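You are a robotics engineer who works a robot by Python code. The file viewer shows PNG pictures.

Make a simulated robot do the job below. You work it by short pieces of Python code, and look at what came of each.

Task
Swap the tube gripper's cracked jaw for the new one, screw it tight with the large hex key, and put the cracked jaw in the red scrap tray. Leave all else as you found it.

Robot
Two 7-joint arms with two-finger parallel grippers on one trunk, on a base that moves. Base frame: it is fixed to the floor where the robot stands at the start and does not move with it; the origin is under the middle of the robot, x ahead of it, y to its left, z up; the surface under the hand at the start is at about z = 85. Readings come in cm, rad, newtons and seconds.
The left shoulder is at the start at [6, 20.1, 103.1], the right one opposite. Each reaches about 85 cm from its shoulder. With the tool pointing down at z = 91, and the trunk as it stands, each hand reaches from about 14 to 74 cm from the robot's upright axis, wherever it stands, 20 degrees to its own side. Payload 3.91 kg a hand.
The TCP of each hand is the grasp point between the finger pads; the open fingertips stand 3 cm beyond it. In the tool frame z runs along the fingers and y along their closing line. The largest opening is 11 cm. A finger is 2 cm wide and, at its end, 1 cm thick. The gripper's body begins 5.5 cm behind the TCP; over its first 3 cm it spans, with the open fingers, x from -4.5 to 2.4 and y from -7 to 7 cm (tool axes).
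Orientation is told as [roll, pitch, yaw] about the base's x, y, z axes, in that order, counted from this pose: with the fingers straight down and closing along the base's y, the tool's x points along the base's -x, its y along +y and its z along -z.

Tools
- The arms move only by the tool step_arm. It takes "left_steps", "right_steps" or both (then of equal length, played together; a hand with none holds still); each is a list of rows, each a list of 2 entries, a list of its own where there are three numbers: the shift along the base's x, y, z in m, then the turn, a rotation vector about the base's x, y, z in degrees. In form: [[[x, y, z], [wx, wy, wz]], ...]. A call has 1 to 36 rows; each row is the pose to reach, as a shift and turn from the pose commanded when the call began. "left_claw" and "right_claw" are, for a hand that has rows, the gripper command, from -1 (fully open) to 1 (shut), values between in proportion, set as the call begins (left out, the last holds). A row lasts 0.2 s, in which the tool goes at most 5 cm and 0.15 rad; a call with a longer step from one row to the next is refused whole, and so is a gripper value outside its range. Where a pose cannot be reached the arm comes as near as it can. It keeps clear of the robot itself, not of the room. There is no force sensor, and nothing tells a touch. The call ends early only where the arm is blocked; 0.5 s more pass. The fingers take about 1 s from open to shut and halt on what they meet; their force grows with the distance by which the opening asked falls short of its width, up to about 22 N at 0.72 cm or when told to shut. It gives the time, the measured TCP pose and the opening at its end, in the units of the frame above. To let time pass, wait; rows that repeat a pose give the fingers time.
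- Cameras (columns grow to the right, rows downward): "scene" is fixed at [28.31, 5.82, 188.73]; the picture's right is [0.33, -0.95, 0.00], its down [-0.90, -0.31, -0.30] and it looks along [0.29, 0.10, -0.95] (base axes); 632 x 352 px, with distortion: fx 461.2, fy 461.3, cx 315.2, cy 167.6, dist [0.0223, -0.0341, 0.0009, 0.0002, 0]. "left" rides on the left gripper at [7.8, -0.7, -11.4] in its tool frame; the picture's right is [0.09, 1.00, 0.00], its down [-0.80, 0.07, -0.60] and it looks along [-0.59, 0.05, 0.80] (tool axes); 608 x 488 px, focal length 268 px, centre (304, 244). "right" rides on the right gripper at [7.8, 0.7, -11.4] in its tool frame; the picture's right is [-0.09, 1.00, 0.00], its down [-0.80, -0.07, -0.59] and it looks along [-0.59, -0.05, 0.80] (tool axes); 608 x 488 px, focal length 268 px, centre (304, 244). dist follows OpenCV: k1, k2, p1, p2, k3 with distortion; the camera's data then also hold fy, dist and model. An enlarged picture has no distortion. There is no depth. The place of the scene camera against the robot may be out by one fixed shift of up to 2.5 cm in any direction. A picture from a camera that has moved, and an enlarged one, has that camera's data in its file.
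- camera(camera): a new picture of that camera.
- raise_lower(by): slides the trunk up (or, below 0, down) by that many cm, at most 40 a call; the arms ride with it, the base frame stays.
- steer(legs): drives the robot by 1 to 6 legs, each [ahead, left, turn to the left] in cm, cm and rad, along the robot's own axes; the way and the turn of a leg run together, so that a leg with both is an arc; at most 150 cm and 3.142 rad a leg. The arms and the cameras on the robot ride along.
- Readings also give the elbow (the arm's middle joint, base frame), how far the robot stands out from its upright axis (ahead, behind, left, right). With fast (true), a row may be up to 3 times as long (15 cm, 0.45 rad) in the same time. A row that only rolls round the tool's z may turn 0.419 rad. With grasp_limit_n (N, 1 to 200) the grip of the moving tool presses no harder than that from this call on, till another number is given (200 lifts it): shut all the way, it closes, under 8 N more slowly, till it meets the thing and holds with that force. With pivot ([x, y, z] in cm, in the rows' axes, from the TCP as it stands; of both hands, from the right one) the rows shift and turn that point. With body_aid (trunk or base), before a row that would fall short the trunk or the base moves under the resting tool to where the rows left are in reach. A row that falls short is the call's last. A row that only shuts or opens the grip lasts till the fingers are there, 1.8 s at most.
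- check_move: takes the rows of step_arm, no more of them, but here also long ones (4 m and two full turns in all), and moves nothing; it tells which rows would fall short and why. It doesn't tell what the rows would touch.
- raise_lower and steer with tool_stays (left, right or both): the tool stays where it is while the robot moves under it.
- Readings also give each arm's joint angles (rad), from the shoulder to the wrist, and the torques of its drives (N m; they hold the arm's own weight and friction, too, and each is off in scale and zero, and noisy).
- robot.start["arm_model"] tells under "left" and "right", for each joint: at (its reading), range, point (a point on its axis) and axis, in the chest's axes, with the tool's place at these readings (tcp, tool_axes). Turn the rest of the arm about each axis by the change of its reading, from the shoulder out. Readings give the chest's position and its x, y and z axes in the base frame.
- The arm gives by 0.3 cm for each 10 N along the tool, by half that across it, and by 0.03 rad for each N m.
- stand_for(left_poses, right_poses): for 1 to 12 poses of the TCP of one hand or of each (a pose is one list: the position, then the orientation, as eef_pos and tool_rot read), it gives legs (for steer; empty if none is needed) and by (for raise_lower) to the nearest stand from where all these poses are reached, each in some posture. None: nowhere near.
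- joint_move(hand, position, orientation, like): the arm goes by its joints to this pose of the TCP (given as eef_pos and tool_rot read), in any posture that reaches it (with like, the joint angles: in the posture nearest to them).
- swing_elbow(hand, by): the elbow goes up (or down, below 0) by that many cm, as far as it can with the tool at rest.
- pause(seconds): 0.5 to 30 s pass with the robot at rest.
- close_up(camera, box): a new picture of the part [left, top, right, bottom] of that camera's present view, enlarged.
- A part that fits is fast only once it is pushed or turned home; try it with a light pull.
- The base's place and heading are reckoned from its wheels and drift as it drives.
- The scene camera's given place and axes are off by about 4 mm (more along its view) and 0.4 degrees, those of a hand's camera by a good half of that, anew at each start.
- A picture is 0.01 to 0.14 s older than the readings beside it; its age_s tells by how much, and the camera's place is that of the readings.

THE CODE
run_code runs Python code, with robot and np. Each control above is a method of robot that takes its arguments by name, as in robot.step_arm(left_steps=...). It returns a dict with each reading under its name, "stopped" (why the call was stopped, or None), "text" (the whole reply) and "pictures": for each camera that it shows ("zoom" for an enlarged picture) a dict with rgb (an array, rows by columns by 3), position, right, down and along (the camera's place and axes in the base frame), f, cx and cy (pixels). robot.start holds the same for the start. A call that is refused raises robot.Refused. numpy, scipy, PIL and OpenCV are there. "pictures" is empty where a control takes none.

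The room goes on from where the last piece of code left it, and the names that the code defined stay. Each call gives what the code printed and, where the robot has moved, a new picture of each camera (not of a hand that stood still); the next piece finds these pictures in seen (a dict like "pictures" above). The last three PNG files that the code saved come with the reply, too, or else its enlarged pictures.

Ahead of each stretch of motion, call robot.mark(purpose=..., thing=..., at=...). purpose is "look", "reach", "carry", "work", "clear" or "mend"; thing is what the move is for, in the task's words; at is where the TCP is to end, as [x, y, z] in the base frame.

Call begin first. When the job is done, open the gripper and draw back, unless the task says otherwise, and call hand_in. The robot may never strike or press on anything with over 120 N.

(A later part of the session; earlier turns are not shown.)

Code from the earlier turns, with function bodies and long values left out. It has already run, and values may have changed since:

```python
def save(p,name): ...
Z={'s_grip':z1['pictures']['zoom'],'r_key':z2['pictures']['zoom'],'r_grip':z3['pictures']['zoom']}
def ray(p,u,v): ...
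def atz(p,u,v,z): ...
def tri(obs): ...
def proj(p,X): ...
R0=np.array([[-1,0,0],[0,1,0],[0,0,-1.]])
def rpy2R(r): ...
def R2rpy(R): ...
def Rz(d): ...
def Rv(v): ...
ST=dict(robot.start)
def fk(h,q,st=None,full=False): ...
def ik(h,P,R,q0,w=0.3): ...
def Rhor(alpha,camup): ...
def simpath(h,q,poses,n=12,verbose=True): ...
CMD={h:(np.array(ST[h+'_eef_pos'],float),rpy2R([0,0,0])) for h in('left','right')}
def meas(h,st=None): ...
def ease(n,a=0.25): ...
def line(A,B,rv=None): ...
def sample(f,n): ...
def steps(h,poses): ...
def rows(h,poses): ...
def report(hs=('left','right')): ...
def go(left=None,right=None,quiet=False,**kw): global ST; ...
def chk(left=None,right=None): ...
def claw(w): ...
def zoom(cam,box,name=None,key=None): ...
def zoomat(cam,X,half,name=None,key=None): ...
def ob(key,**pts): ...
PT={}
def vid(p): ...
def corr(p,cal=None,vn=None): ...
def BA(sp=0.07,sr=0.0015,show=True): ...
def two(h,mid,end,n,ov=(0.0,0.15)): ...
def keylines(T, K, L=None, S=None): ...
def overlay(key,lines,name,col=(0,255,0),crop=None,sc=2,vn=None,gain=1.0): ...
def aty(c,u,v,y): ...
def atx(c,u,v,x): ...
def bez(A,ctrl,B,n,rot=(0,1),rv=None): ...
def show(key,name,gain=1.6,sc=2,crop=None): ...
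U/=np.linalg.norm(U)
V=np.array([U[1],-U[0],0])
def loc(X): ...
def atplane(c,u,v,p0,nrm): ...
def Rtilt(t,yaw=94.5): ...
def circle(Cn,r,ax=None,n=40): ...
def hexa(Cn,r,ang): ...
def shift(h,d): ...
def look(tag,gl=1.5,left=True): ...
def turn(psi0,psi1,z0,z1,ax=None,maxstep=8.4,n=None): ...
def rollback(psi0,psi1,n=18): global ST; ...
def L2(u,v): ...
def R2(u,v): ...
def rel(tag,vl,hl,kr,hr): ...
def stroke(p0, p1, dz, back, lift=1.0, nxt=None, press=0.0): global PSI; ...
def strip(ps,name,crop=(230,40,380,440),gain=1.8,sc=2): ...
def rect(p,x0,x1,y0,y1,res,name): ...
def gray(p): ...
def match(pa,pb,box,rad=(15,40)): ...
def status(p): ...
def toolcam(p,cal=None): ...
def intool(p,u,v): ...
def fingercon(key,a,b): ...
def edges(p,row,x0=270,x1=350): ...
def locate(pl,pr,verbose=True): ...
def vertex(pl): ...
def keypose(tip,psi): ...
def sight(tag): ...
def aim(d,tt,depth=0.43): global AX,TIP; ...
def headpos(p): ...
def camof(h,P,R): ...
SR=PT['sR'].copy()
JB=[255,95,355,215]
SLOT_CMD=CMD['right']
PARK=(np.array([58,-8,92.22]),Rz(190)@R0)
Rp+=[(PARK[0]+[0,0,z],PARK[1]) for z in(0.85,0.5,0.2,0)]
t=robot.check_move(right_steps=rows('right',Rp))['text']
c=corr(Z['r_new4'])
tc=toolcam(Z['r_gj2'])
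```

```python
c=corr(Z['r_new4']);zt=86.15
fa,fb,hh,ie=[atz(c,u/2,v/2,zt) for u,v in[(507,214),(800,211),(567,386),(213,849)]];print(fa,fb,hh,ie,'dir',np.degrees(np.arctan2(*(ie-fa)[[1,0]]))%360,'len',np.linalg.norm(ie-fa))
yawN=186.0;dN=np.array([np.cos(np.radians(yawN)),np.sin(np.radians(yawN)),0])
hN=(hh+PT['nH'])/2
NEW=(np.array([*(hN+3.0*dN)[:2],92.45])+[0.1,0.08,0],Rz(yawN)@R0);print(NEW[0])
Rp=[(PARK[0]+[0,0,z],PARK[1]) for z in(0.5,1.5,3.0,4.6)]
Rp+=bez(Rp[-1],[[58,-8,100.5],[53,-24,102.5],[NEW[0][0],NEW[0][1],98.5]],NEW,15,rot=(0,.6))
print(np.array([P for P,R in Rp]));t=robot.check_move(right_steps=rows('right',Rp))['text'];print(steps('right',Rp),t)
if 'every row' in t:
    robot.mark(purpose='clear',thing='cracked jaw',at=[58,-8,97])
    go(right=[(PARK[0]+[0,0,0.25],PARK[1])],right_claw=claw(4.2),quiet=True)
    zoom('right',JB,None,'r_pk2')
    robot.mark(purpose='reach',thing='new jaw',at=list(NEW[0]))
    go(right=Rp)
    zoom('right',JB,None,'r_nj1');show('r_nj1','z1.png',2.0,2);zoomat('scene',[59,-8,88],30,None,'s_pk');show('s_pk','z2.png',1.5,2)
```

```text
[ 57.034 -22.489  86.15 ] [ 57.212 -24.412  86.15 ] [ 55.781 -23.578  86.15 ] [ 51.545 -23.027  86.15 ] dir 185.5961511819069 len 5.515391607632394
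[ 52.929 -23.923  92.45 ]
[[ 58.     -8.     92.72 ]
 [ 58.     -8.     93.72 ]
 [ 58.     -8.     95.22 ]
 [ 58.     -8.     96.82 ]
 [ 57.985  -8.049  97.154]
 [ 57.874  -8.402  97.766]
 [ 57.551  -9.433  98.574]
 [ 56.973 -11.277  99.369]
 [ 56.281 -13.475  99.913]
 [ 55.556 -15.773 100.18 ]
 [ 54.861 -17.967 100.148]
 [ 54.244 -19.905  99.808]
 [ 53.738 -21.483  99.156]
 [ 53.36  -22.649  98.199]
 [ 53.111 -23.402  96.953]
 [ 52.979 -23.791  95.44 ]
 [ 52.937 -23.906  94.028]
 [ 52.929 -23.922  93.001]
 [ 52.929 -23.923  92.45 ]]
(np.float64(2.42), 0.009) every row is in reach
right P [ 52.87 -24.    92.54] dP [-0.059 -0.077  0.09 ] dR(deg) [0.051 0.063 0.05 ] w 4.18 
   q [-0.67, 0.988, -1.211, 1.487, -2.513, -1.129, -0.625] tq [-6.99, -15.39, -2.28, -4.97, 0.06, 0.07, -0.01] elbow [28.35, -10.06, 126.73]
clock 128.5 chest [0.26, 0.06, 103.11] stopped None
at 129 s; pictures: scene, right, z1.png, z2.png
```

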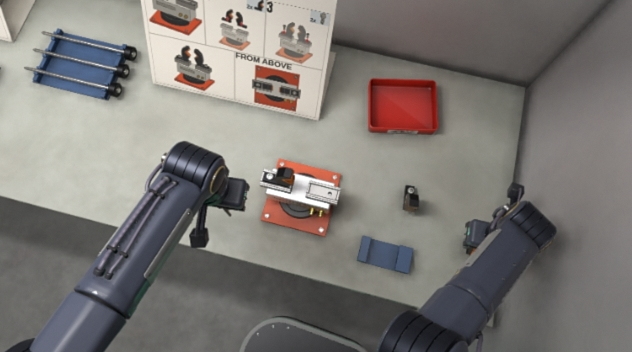

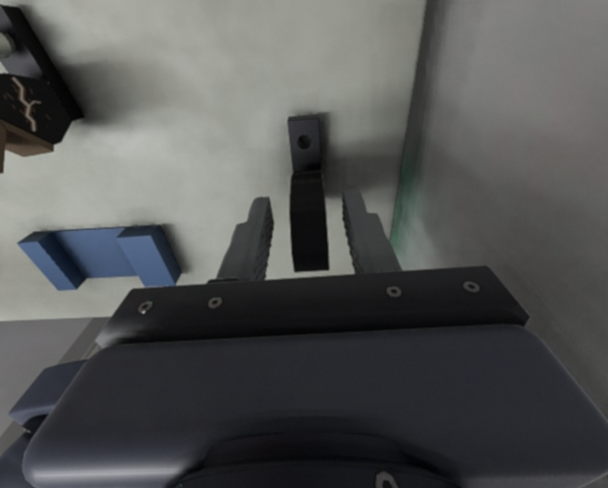

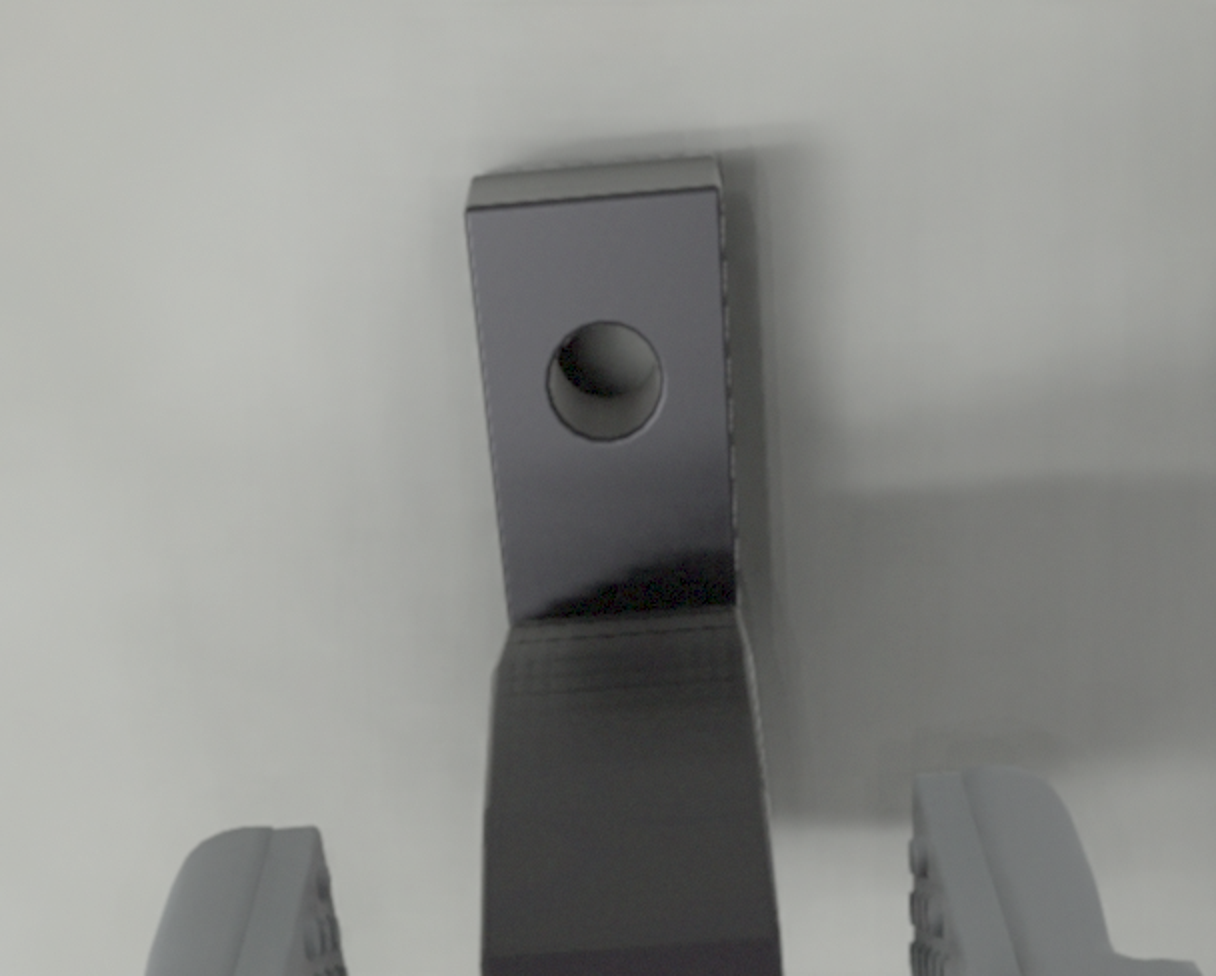

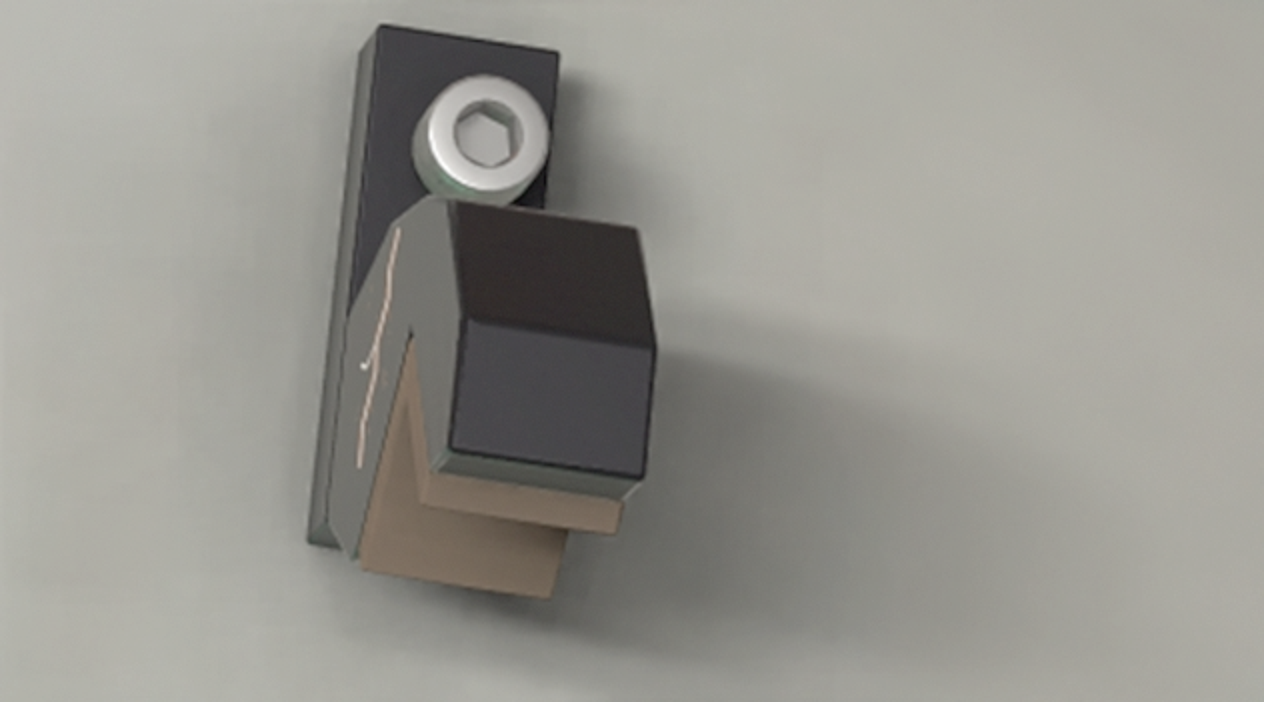

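```python
go(right=[CMD['right']],right_claw=1.0)
zoom('right',JB,None,'r_nj2');zoom('right',[0,0,110,150],None,'r_pk3')
print('vs cracked in slot',match(Z['r_gj2'],Z['r_nj2'],(215,85,360,140),(20,20)))
HOV=(SLOT_CMD[0]+[0,0,1.0],SLOT_CMD[1])
Rp=bez(CMD['right'],[[52.9,-23.9,106],[52,-12,107],[51.8,6,107],[HOV[0][0],HOV[0][1],107]],HOV,24,rot=(0.15,.8))
fc=np.array([[4.4,1,7.55],[4.4,-1,7.55],[-1.2,1,7.55],[-1.2,-1,7.55]])
print(np.array([np.r_[P,(P+fc@R.T)[:,0].max(),(P+fc@R.T)[:,1].max(),(P+fc@R.T)[:,2].min()] for P,R in Rp]))
t=robot.check_move(right_steps=rows('right',Rp))['text'];print(steps('right',Rp),t)
```

```text
right P [ 52.86 -23.95  92.49] dP [-0.069 -0.027  0.04 ] dR(deg) [-0.075  0.165  0.05 ] w 2.0 
   q [-0.672, 0.991, -1.211, 1.487, -2.515, -1.129, -0.623] tq [-8.46, -16.55, -2.3, -5.02, 0.17, -0.07, 0.03] elbow [28.09, -10.11, 126.53]
clock 130.1 chest [0.27, 0.05, 103.11] stopped None
vs cracked in slot (array([ 8.154, 18.888]), 0.5541092157363892)
[[ 52.926 -23.905  93.236  57.406 -22.45   85.686]
 [ 52.916 -23.798  94.505  57.396 -22.343  86.955]
 [ 52.891 -23.488  96.142  57.371 -22.033  88.592]
 [ 52.845 -22.824  98.002  57.325 -21.37   90.452]
 [ 52.77  -21.638  99.929  57.251 -20.184  92.379]
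 [ 52.673 -19.895 101.668  57.079 -18.888  94.118]
 [ 52.568 -17.771 103.048  57.061 -16.623  95.498]
 [ 52.461 -15.34  104.124  56.971 -14.07   96.574]
 [ 52.358 -12.681 104.946  56.815 -11.307  97.396]
 [ 52.263  -9.87  105.557  56.597  -8.414  98.007]
 [ 52.179  -6.987 105.992  56.323  -5.472  98.442]
 [ 52.108  -4.106 106.282  55.997  -2.555  98.732]
 [ 52.052  -1.301 106.448  55.626   0.261  98.898]
 [ 52.01    1.359 106.507  55.213   2.908  98.957]
 [ 51.983   3.813 106.472  54.764   5.325  98.922]
 [ 51.968   6.007 106.347  54.286   7.459  98.797]
 [ 51.965   7.895 106.134  53.782   9.263  98.584]
 [ 51.97    9.443 105.827  53.312  10.718  98.277]
 [ 51.98   10.629 105.417  53.322  11.904  97.867]
 [ 51.991  11.378 104.95   53.333  12.653  97.4  ]
 [ 51.999  11.769 104.49   53.341  13.044  96.94 ]
 [ 52.003  11.941 104.08   53.345  13.215  96.53 ]
 [ 52.005  11.996 103.76   53.347  13.271  96.21 ]
 [ 52.005  12.005 103.561  53.347  13.279  96.011]]
(np.float64(2.92), 0.125) every row is in reach
at 130 s; pictures: scene, right, 175_zoom.png, 176_zoom.png
```

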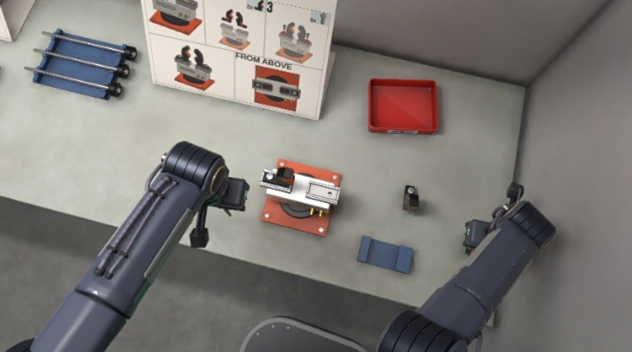

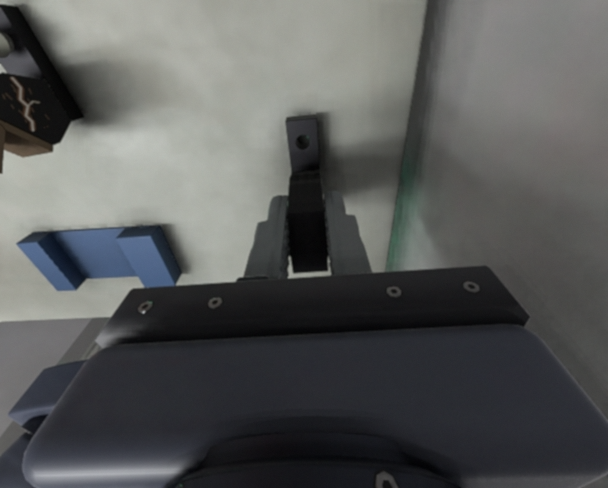

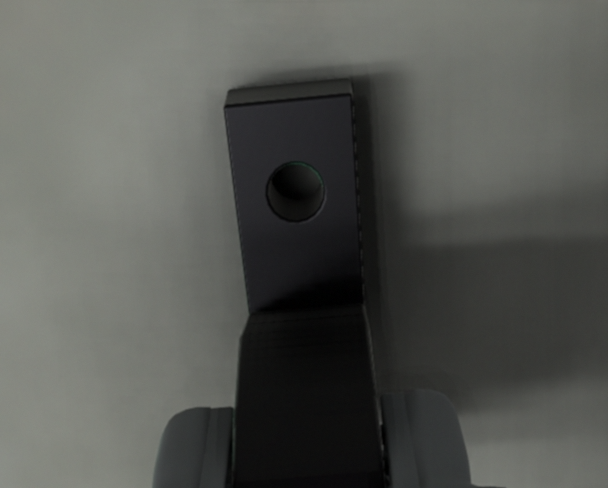

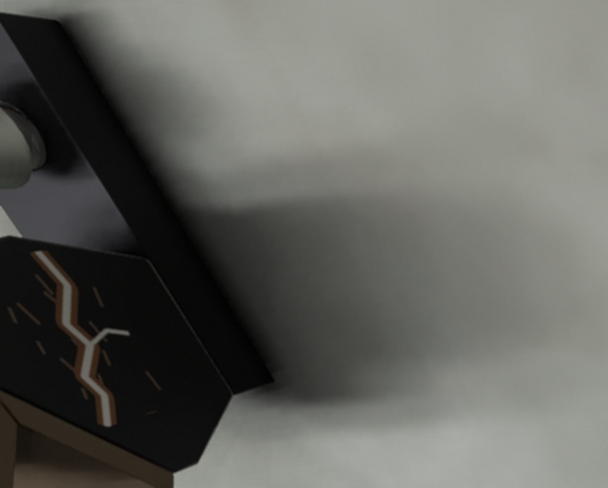

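```python
robot.mark(purpose='carry',thing='new jaw',at=list(SLOT_CMD[0]))
go(right=Rp)
zoom('right',JB,None,'r_nj3');zoom('left',[40,180,160,280],None,'l_nj3')
show('r_nj3','z1.png',1.8,2);show('l_nj3','z2.png',2.0,2);show('r_gj2','z3.png',1.8,2)
```

```text
right P [ 51.94  12.01 103.72] dP [-0.065  0.005  0.159] dR(deg) [-0.163 -0.127 -0.248] w 2.0 
   q [-1.079, 1.381, -1.503, 0.808, -2.1, -1.738, 1.721] tq [-7.01, -24.52, -3.29, -4.27, -0.01, -0.02, -0.01] elbow [21.38, 4.98, 119.09]
clock 135.5 chest [0.1, 0.15, 103.08] stopped None
at 135 s; pictures: scene, right, z1.png, z2.png, z3.png
```

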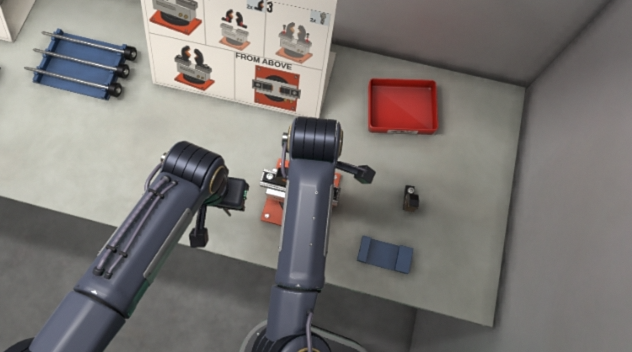

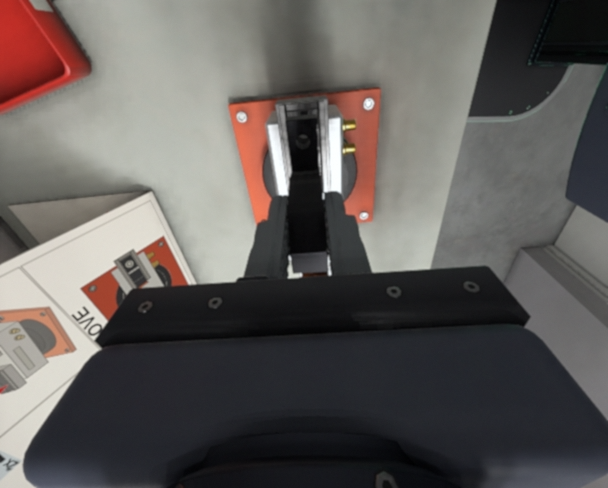

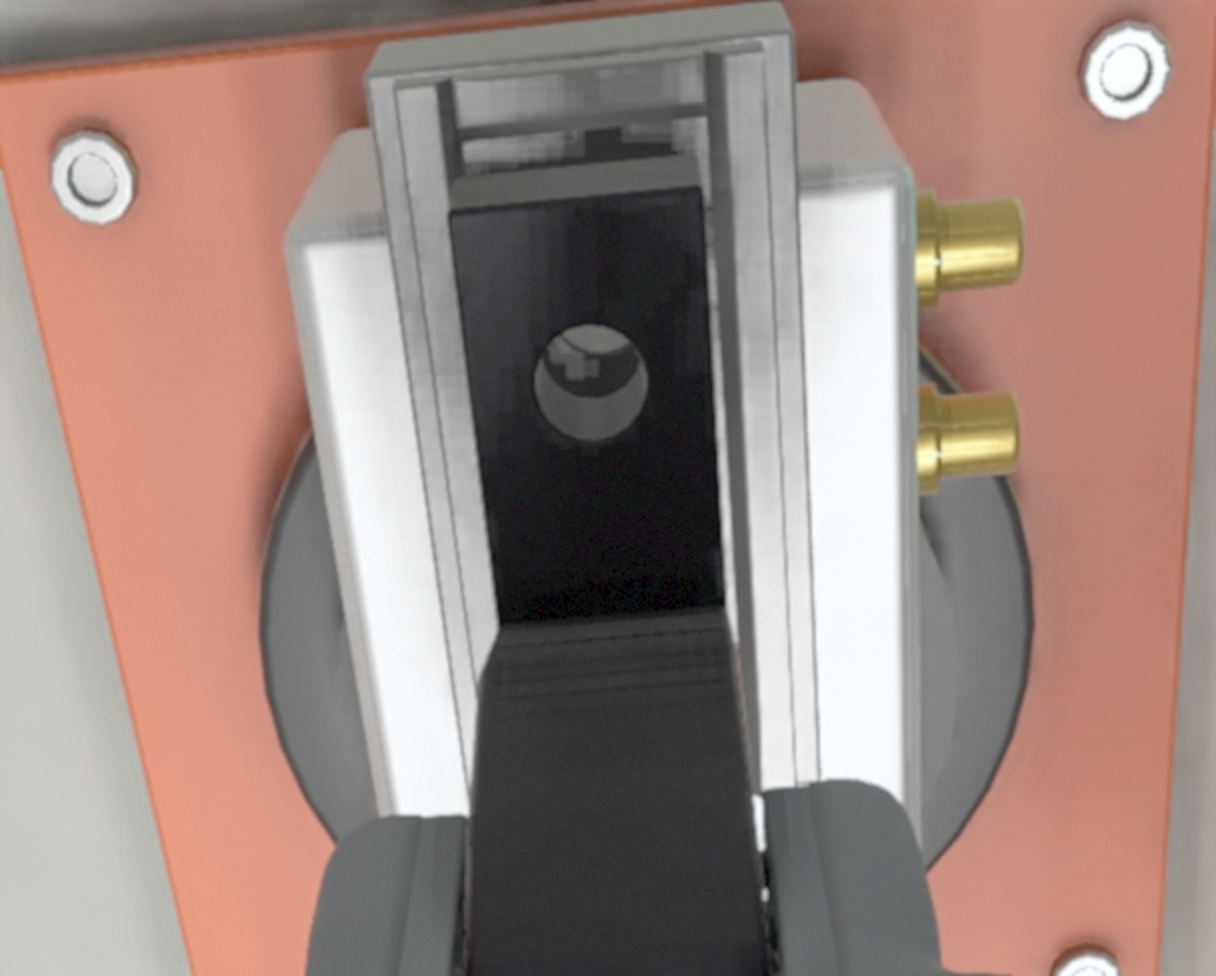

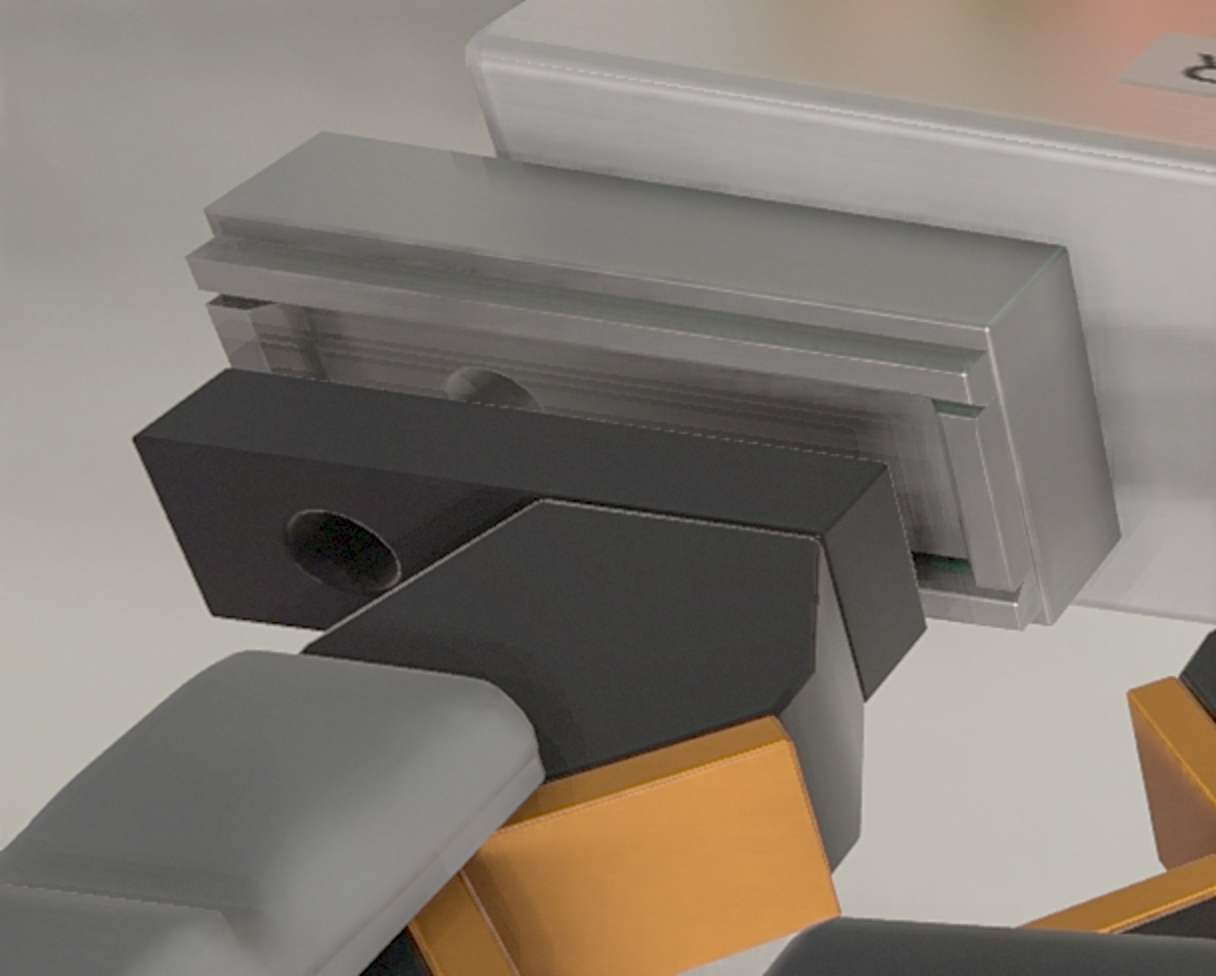

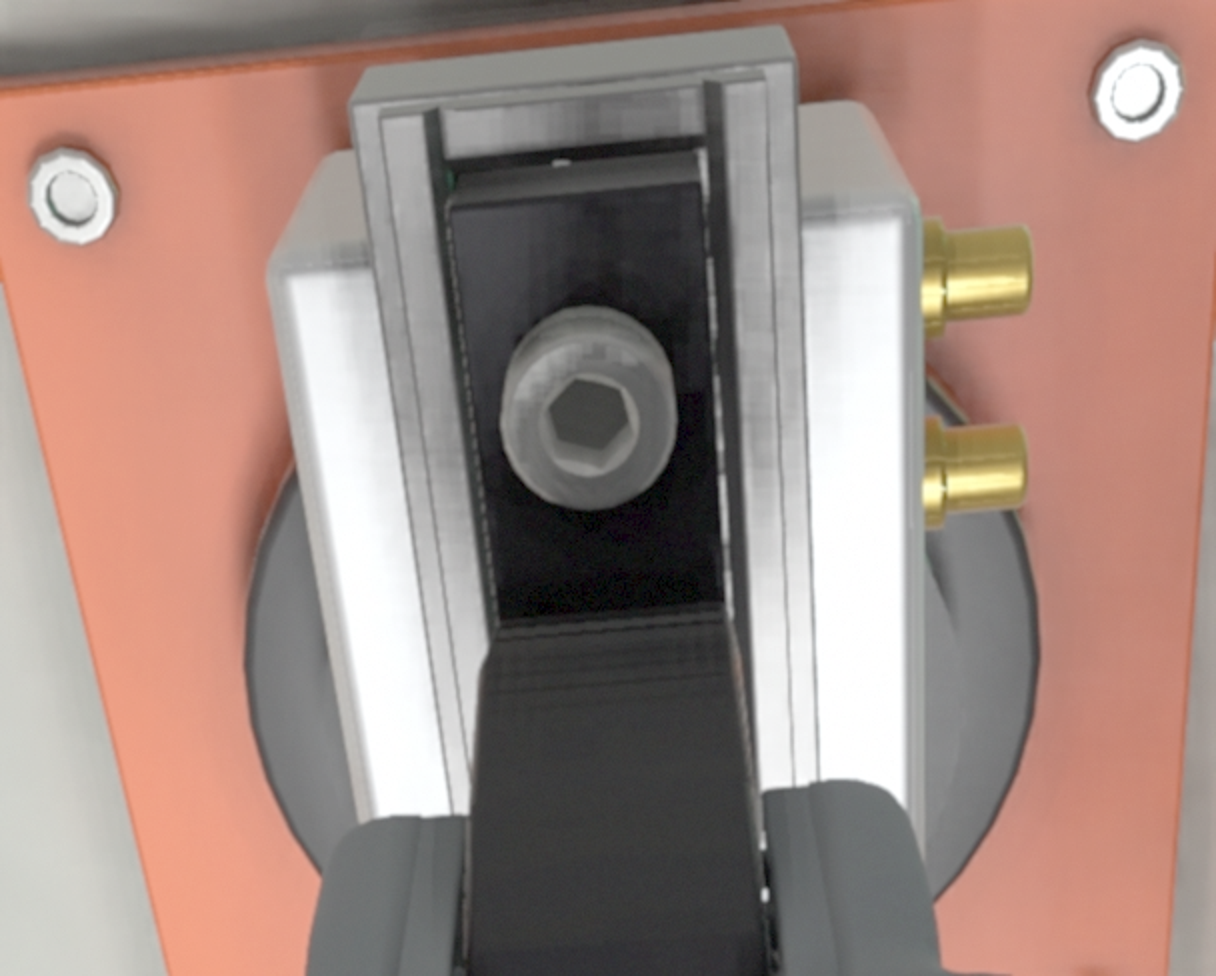

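```python
show('l_gj2','z1.png',2.0,2)
def tr(tag,l,r): return tri([(corr(Z['l_'+tag]),l[0]/2,l[1]/2),(corr(Z['r_'+tag]),r[0]/2,r[1]/2)])
def lv(d): return np.array([d@V,d@U,d[2]])
s=tr('nj3',(204,211),(793,35));f=tr('nj3',(135,438),(703,188));h=tr('nj3',(343,551),(591,382));print(s,f,h)
print('foot corner - slide corner',lv(f[0]-s[0]),'hole - slide corner',lv(h[0]-s[0]))
c=corr(Z['l_slot1']);s1=atz(c,212/2,215/2,s[0][2]);print('thread hole - slide corner',lv(atz(c,250,205,s[0][2])-s1))
c=corr(Z['s_slot1']);s2=atz(c,800/2,547/2,s[0][2]);print('scene: thread hole - slide corner',lv(atz(c,349,201.5,s[0][2])-s2))
c=corr(Z['r_nj3']);print('slide width',lv(atz(c,369/2,77/2,s[0][2])-atz(c,793/2,35/2,s[0][2])),'foot width',lv(atz(c,450/2,210/2,f[0][2])-atz(c,703/2,188/2,f[0][2])))
```

```text
(array([50.472,  7.051, 95.252]), [0.089, 0.089]) (array([51.291,  7.765, 97.467]), [0.07, 0.07]) (array([52.159,  9.168, 97.438]), [0.069, 0.069])
foot corner - slide corner [0.873 0.648 2.214] hole - slide corner [1.848 1.978 2.186]
thread hole - slide corner [1.731 1.929 0.   ]
scene: thread hole - slide corner [1.731 1.979 0.   ]
slide width [ 3.478 -0.024  0.   ] foot width [ 1.909 -0.028  0.   ]
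at 135 s; pictures: z1.png
```

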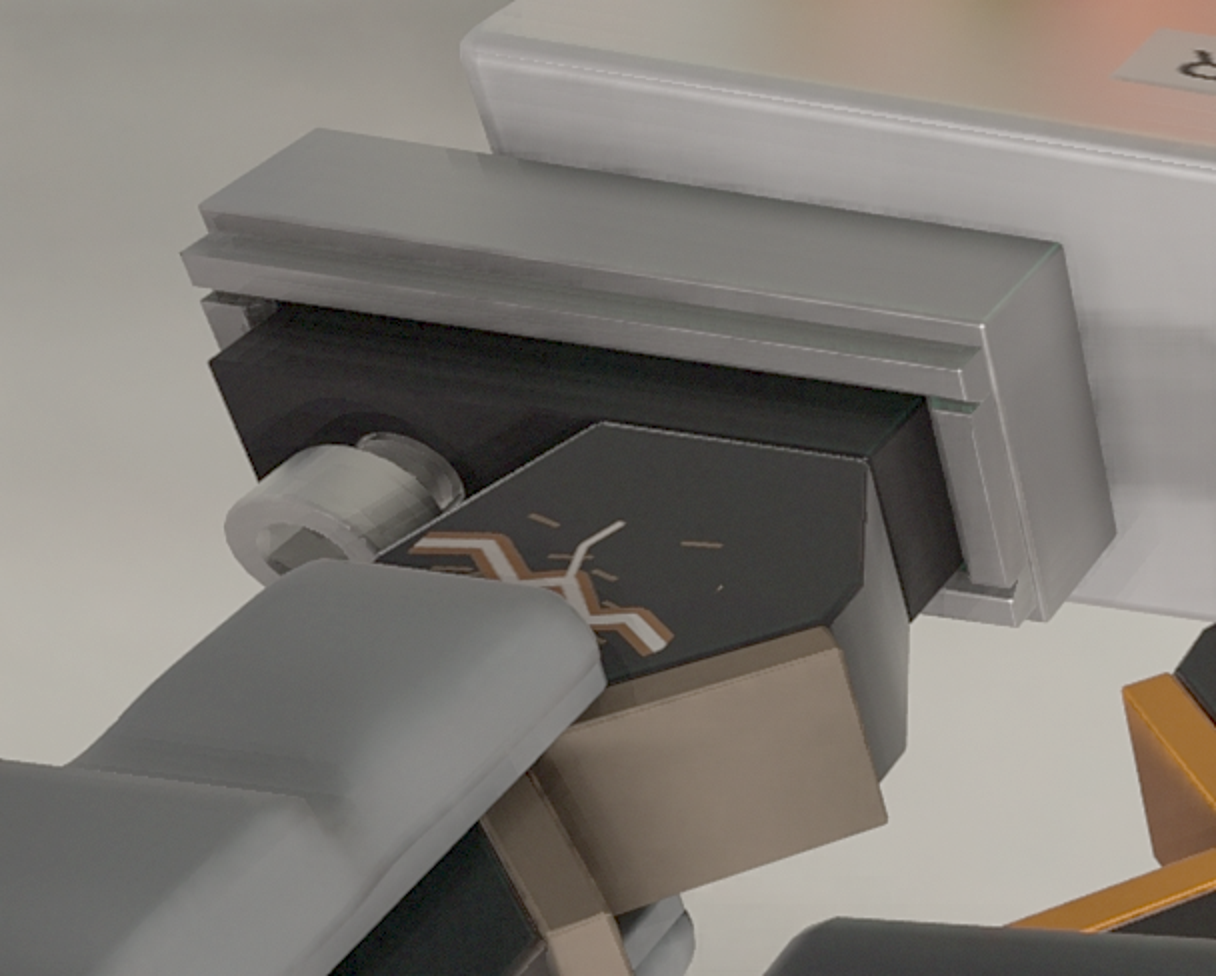

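```python
s0=tr('gj2',(199,207),(796,62));f0=tr('gj2',(208,362),(701,182));print('ref',lv(f0[0]-s0[0]))
dd=-0.085*V-0.04*U
A=CMD['right']
Rp=[(A[0]+dd*a+[0,0,z],Rz(0.15*a)@A[1]) for a,z in((0.6,-0.15),(1,-0.35),(1,-0.6),(1,-0.85),(1,-1.05),(1,-1.2),(1,-1.25))]
robot.mark(purpose='carry',thing='new jaw',at=list(Rp[-1][0]))
go(right=Rp)
zoom('right',JB,None,'r_nj4');zoom('left',[40,180,160,280],None,'l_nj4')
show('r_nj4','z1.png',1.8,2);show('l_nj4','z2.png',2.0,2)
```

```text
ref [0.825 0.572 1.152]
right P [ 51.88  11.96 102.82] dP [-0.043  0.002  0.509] dR(deg) [-0.324 -0.256  0.003] w 2.0 
   q [-1.093, 1.393, -1.499, 0.846, -2.098, -1.71, 1.698] tq [-6.67, -20.92, -2.23, -3.79, 0.38, -0.1, 0.03] elbow [21.47, 5.82, 118.83]
clock 137.0 chest [0.08, 0.13, 103.09] stopped None
at 137 s; pictures: scene, right, z1.png, z2.png
```

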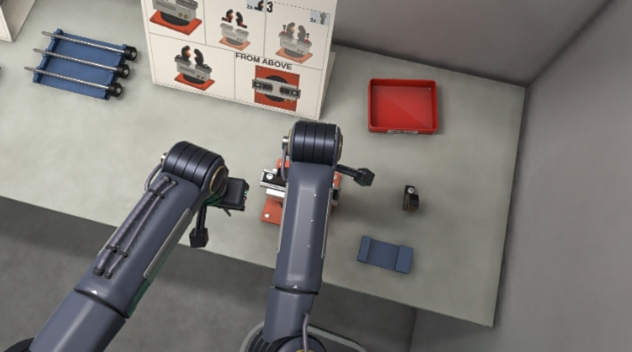

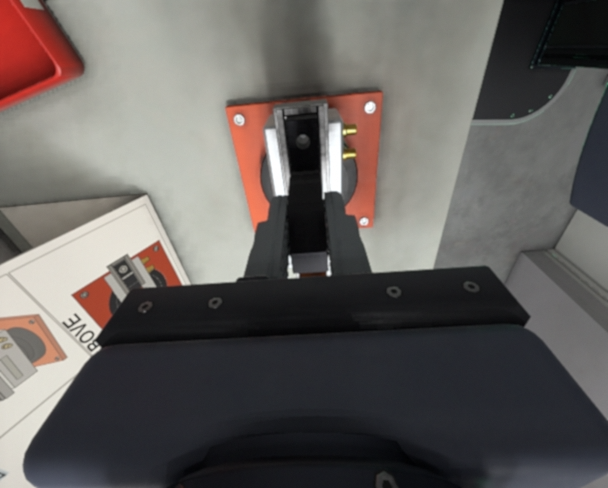

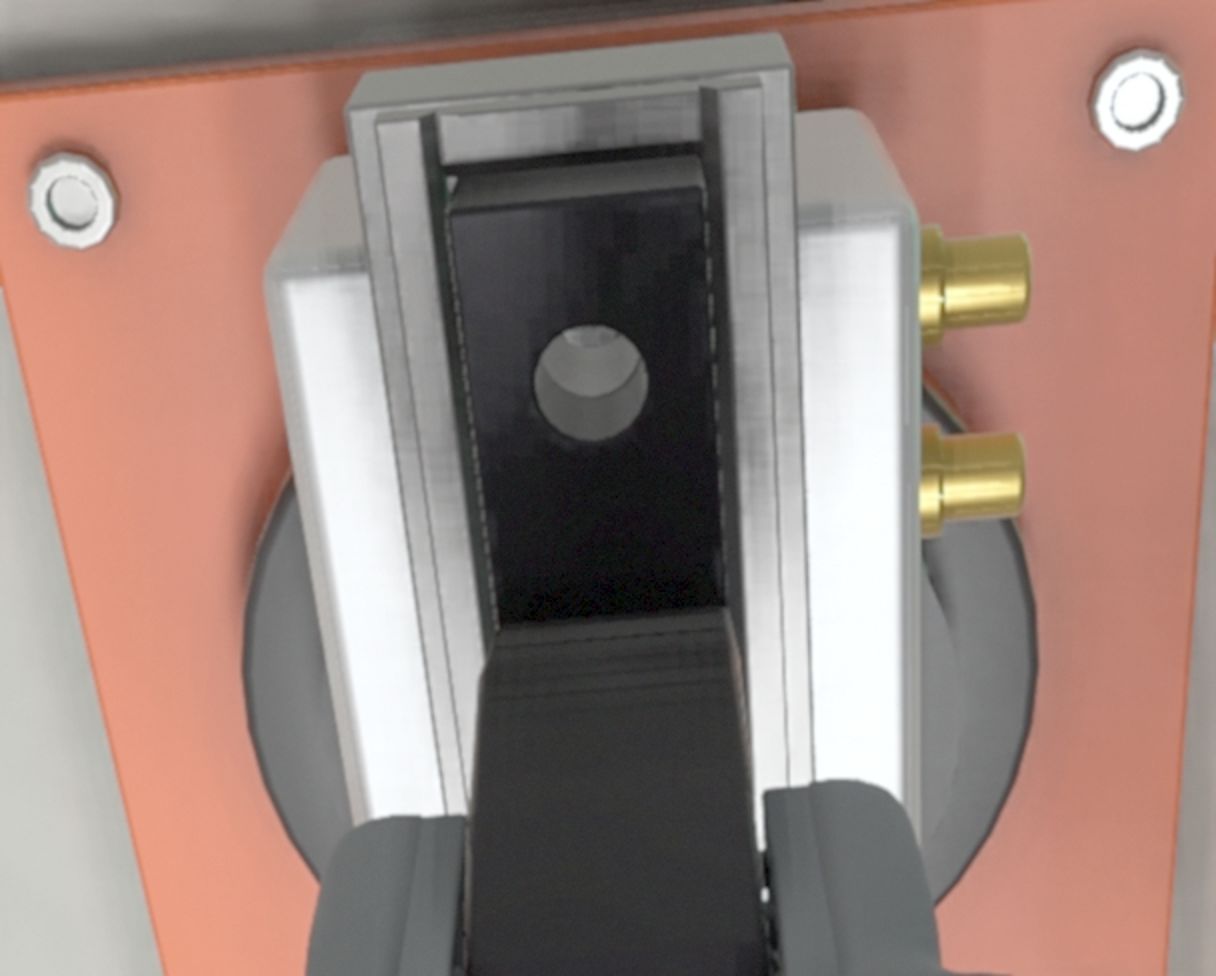

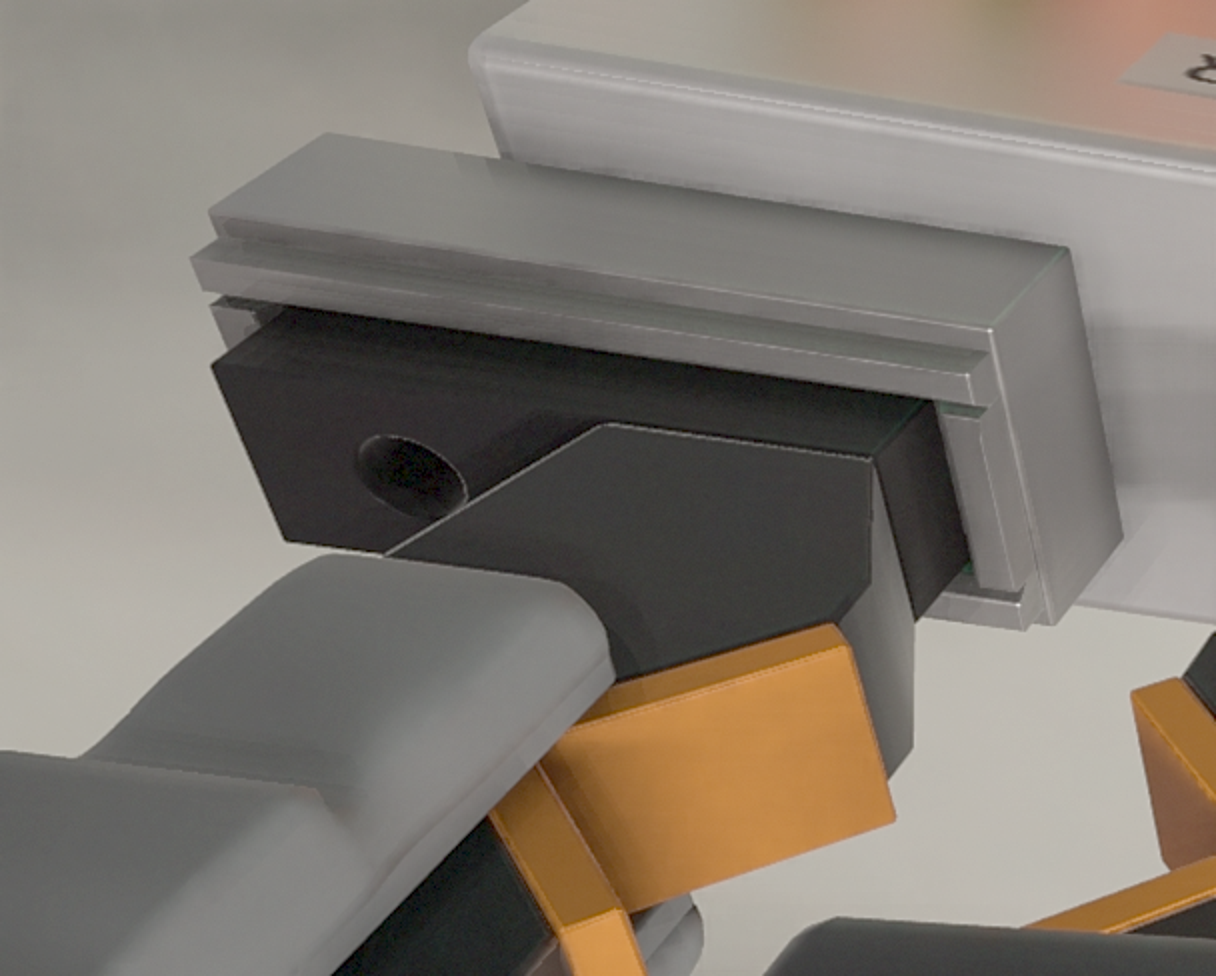

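```python
show('r_pk2','z3.png',1.5,1)
p=Z['r_pk2'];dxy,q=match(Z['r_pk1'],p,(255,165,345,262));print(dxy,q)
hd,e=tri([(corr(p),299.5+dxy[0],219+dxy[1]),(corr(Z['s_pk']),244.5,67)]);print('head',hd,e)
print('foot corner',tri([(corr(p),350,93),(corr(Z['s_pk']),280,25.5)]))
hd=atz(corr(p),299.5+dxy[0],219+dxy[1],87.45);print(hd,atz(corr(Z['s_pk']),244.5,67,87.45))
dP_=np.array([np.cos(np.radians(10)),np.sin(np.radians(10)),0])
SG=(np.array([60.85,-7.63,0])+0.4*dP_+[0.1,0.08,90.6],Rz(190)@R0)
A=(CMD['right'][0]+[0,0,0.3],CMD['right'][1])
Rp=bez(A,[A[0]-6*U+[0,0,1],[56,-1,105],[SG[0][0],SG[0][1],103],[SG[0][0],SG[0][1],98]],SG,24,rot=(0.25,.8))
print(np.array([np.r_[P,np.degrees(R2rpy(R)[2])] for P,R in Rp]));t=robot.check_move(right_steps=rows('right',Rp))['text'];print(steps('right',Rp),t)
```

```text
[0.881 5.53 ] 0.9916736483573914
head [60.728 -7.545 87.701] [0.087, 0.087]
foot corner (array([62.325, -8.181, 86.258]), [0.095, 0.095])
[60.666 -7.466 87.45 ] [60.796 -7.661 87.45 ]
[[  51.956   11.602  102.671   94.65 ]
 [  52.031   10.985  102.775   94.65 ]
 [  52.18    10.1    102.923   94.65 ]
 [  52.442    8.938  103.106   94.65 ]
 [  52.86     7.496  103.308   94.65 ]
 [  53.434    5.889  103.483   94.65 ]
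 [  54.101    4.295  103.587   94.65 ]
 [  54.837    2.736  103.603  102.731]
 [  55.618    1.232  103.517  111.546]
 [  56.418   -0.195  103.317  120.361]
 [  57.214   -1.527  102.994  129.176]
 [  57.981   -2.745  102.54   137.991]
 [  58.699   -3.835  101.949  146.806]
 [  59.349   -4.784  101.217  155.621]
 [  59.916   -5.585  100.342  164.436]
 [  60.389   -6.233   99.324  173.251]
 [  60.761   -6.731   98.162 -177.934]
 [  61.033   -7.086   96.858 -170.   ]
 [  61.21    -7.313   95.415 -170.   ]
 [  61.299   -7.425   94.    -170.   ]
 [  61.333   -7.467   92.767 -170.   ]
 [  61.342   -7.478   91.766 -170.   ]
 [  61.344   -7.48    91.036 -170.   ]
 [  61.344   -7.481   90.6   -170.   ]]
(np.float64(1.73), 0.154) every row is in reach
at 137 s; pictures: scene, z3.png
```

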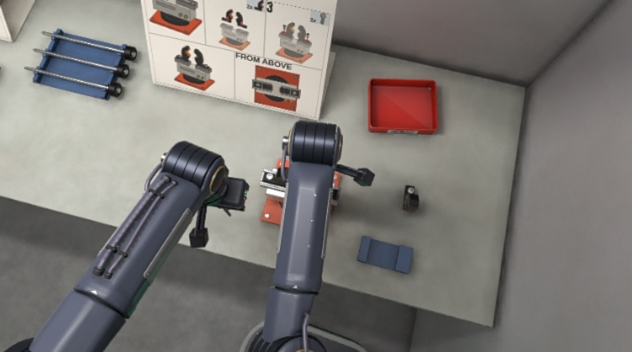

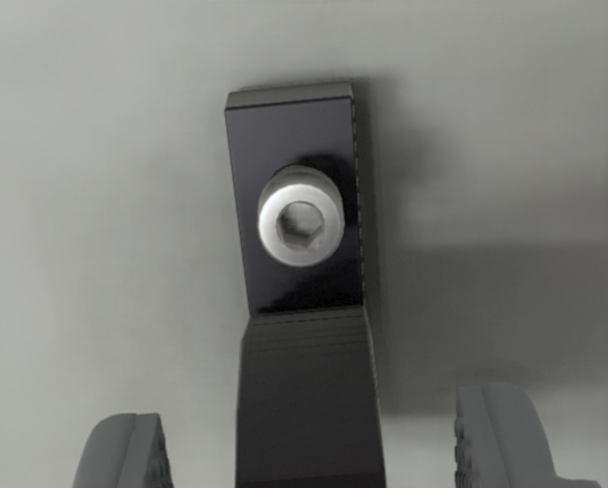

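```python
SG=(np.array([60.75,-7.55,0])+0.4*dP_+[0.1,0.08,89.6],Rz(190)@R0)
Rp=bez(A,[A[0]-5*U+[0,0,.5],A[0]-12*U+[0,0,2],[60,-5,105],[SG[0][0],SG[0][1],103],[SG[0][0],SG[0][1],97]],SG,27,rot=(0.22,.8))
print(np.array([np.r_[P,(P-SR)@V] for P,R in Rp])[:8]);t=robot.check_move(right_steps=rows('right',Rp))['text'];print(steps('right',Rp),t)
if 'every row' in t and steps('right',Rp)[1]<0.15:
    robot.mark(purpose='clear',thing='new jaw',at=[52.4,7,103.3])
    go(right=[A],right_claw=claw(3.6),quiet=True)
    robot.mark(purpose='reach',thing='screw',at=list(SG[0]))
    go(right=Rp)
    SB=[265,160,345,235]
    zoom('right',SB,None,'r_sg1');zoom('left',[40,180,160,280],None,'l_nj5')
    show('r_sg1','z1.png',1.8,2);show('l_nj5','z2.png',2.0,1)
```

```text
[[ 51.948  11.652 102.643   0.015]
 [ 51.991  11.132 102.702   0.017]
 [ 52.063  10.383 102.795   0.03 ]
 [ 52.185   9.391 102.929   0.074]
 [ 52.392   8.149 103.105   0.183]
 [ 52.733   6.663 103.315   0.406]
 [ 53.201   5.127 103.518   0.752]
 [ 53.779   3.622 103.687   1.21 ]]
(np.float64(1.62), 0.13) every row is in reach
right P [61.03 -7.43 89.9 ] dP [-0.214 -0.029  0.3  ] dR(deg) [-0.103 -0.076 -0.054] w 3.57 
   q [-0.71, 1.335, -1.211, 1.019, -2.316, -1.328, -0.332] tq [-8.58, -21.56, -2.7, -4.72, 0.02, 0.03, 0.02] elbow [31.15, -2.61, 117.79]
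clock 144.3 chest [0.26, 0.04, 103.13] stopped None
at 144 s; pictures: scene, right, z1.png, z2.png
```

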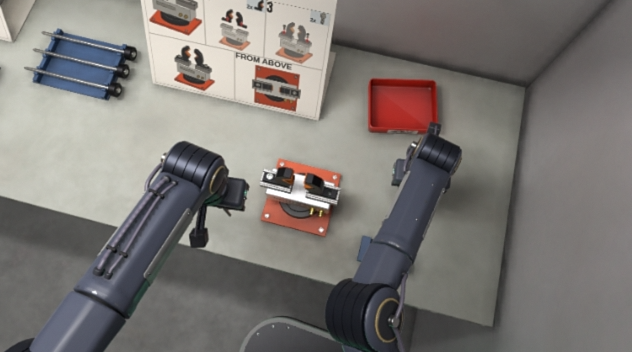

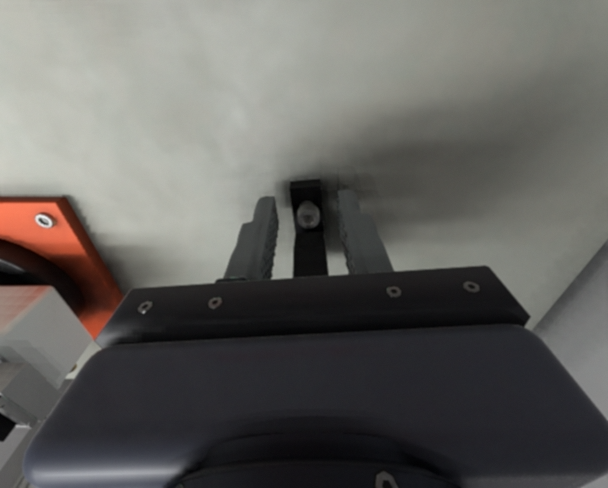

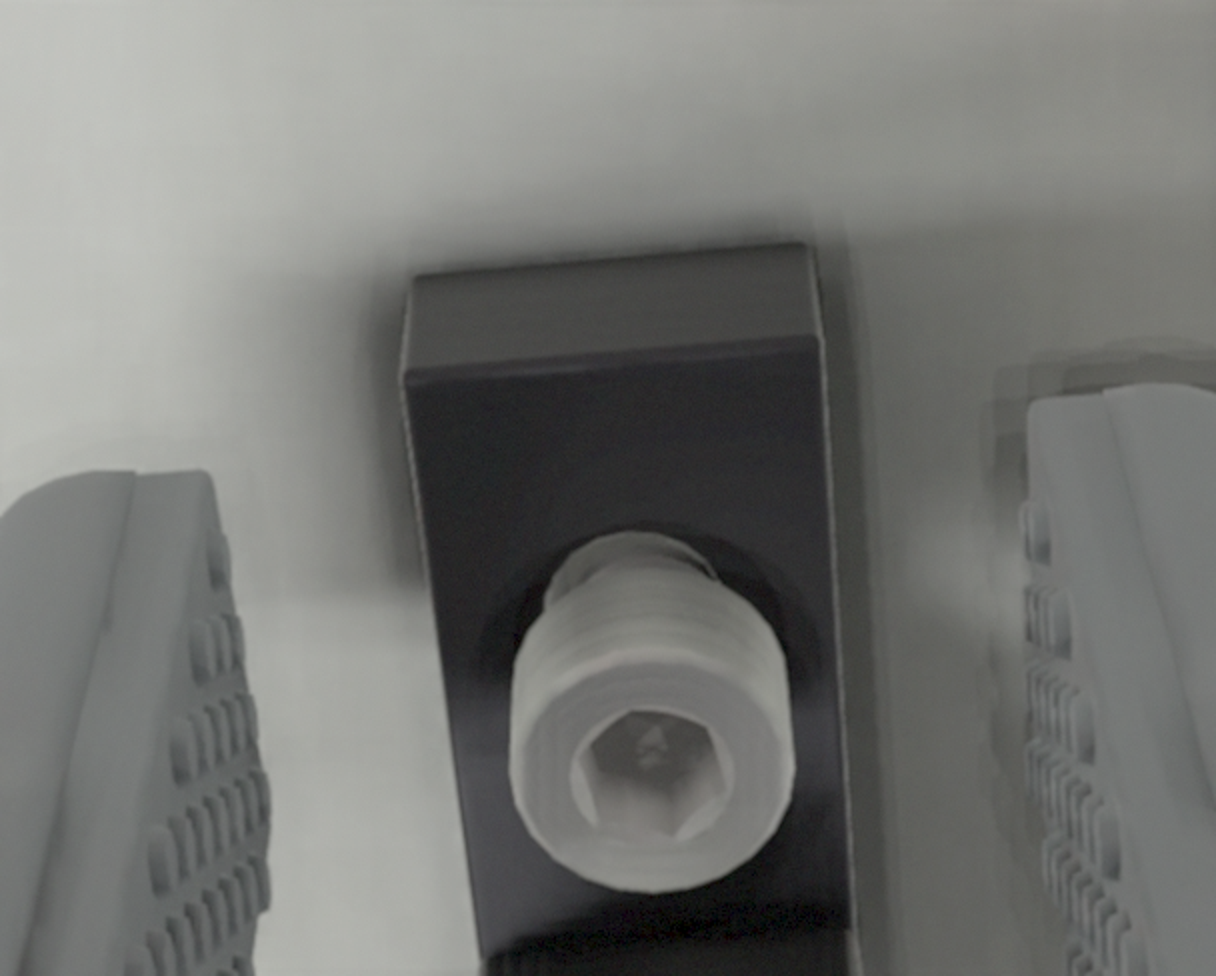

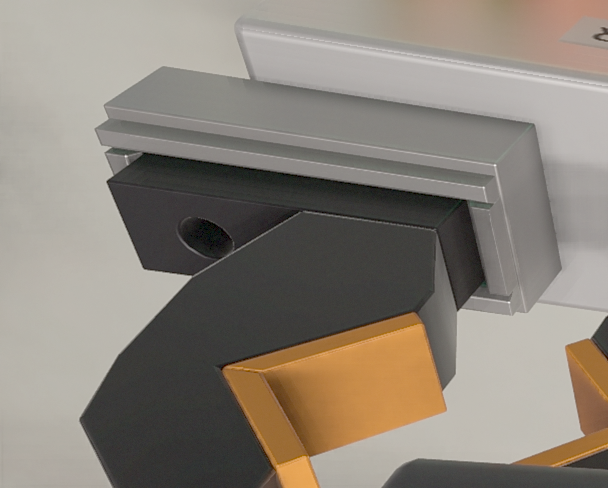

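```python
tc=toolcam(Z['r_sg1'])
for z in(3.3,3.5,3.7,3.9):
    a,b=atz(tc,403/2,376/2,z),atz(tc,822/2,338/2,z);print(z,a,b,np.linalg.norm(a-b))
for z in(1.9,2.1,2.3,2.5):
    a,b,cc=atz(tc,510/2,770/2,z),atz(tc,795/2,760/2,z),atz(tc,652/2,772/2,z);print(z,cc,np.linalg.norm(a-b))
print('fingers',atz(tc,208/2,472/2,3),atz(tc,1030/2,402/2,3))
print('pred head',meas('right')[1].T@(np.array([60.73,-7.55,87.6])-meas('right')[0]))
```

```text
3.3 [ 1.239 -0.956  3.3  ] [1.251 0.961 3.3  ] 1.9165406979873614
3.5 [ 1.148 -0.976  3.5  ] [1.16  0.967 3.5  ] 1.942538552054321
3.7 [ 1.057 -0.996  3.7  ] [1.069 0.972 3.7  ] 1.968536406121281
3.9 [ 0.966 -1.016  3.9  ] [0.979 0.978 3.9  ] 1.9945342601882405
1.9 [-0.118  0.057  1.9  ] 1.2701103163772947
2.1 [-0.239  0.05   2.1  ] 1.2891469735930574
2.3 [-0.36   0.043  2.3  ] 1.30818363080882
2.5 [-0.48   0.036  2.5  ] 1.3272202880245823
fingers [ 0.987 -1.868  3.   ] [0.994 1.868 3.   ]
pred head [-0.319  0.062  2.3  ]
at 144 s; pictures: none, as the robot has not moved
```

```python
B=shift('right',[0.05,0.03,-0.27])
go(right=[B,B],right_claw=claw(2.2),quiet=True)
go(right=[B],right_claw=1.0)
zoom('right',SB,None,'r_sg2');show('r_sg2','z1.png',1.8,2)
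```

```text
right P [61.12 -7.37 89.57] dP [-0.174  0.001  0.24 ] dR(deg) [-0.236  0.017 -0.054] w 1.19 
   q [-0.707, 1.342, -1.208, 1.011, -2.316, -1.33, -0.328] tq [-8.08, -21.63, -2.67, -4.62, 0.03, 0.0, -0.01] elbow [31.3, -2.85, 117.76]
clock 146.0 chest [0.26, 0.04, 103.13] stopped None
at 146 s; pictures: scene, right, z1.png
```

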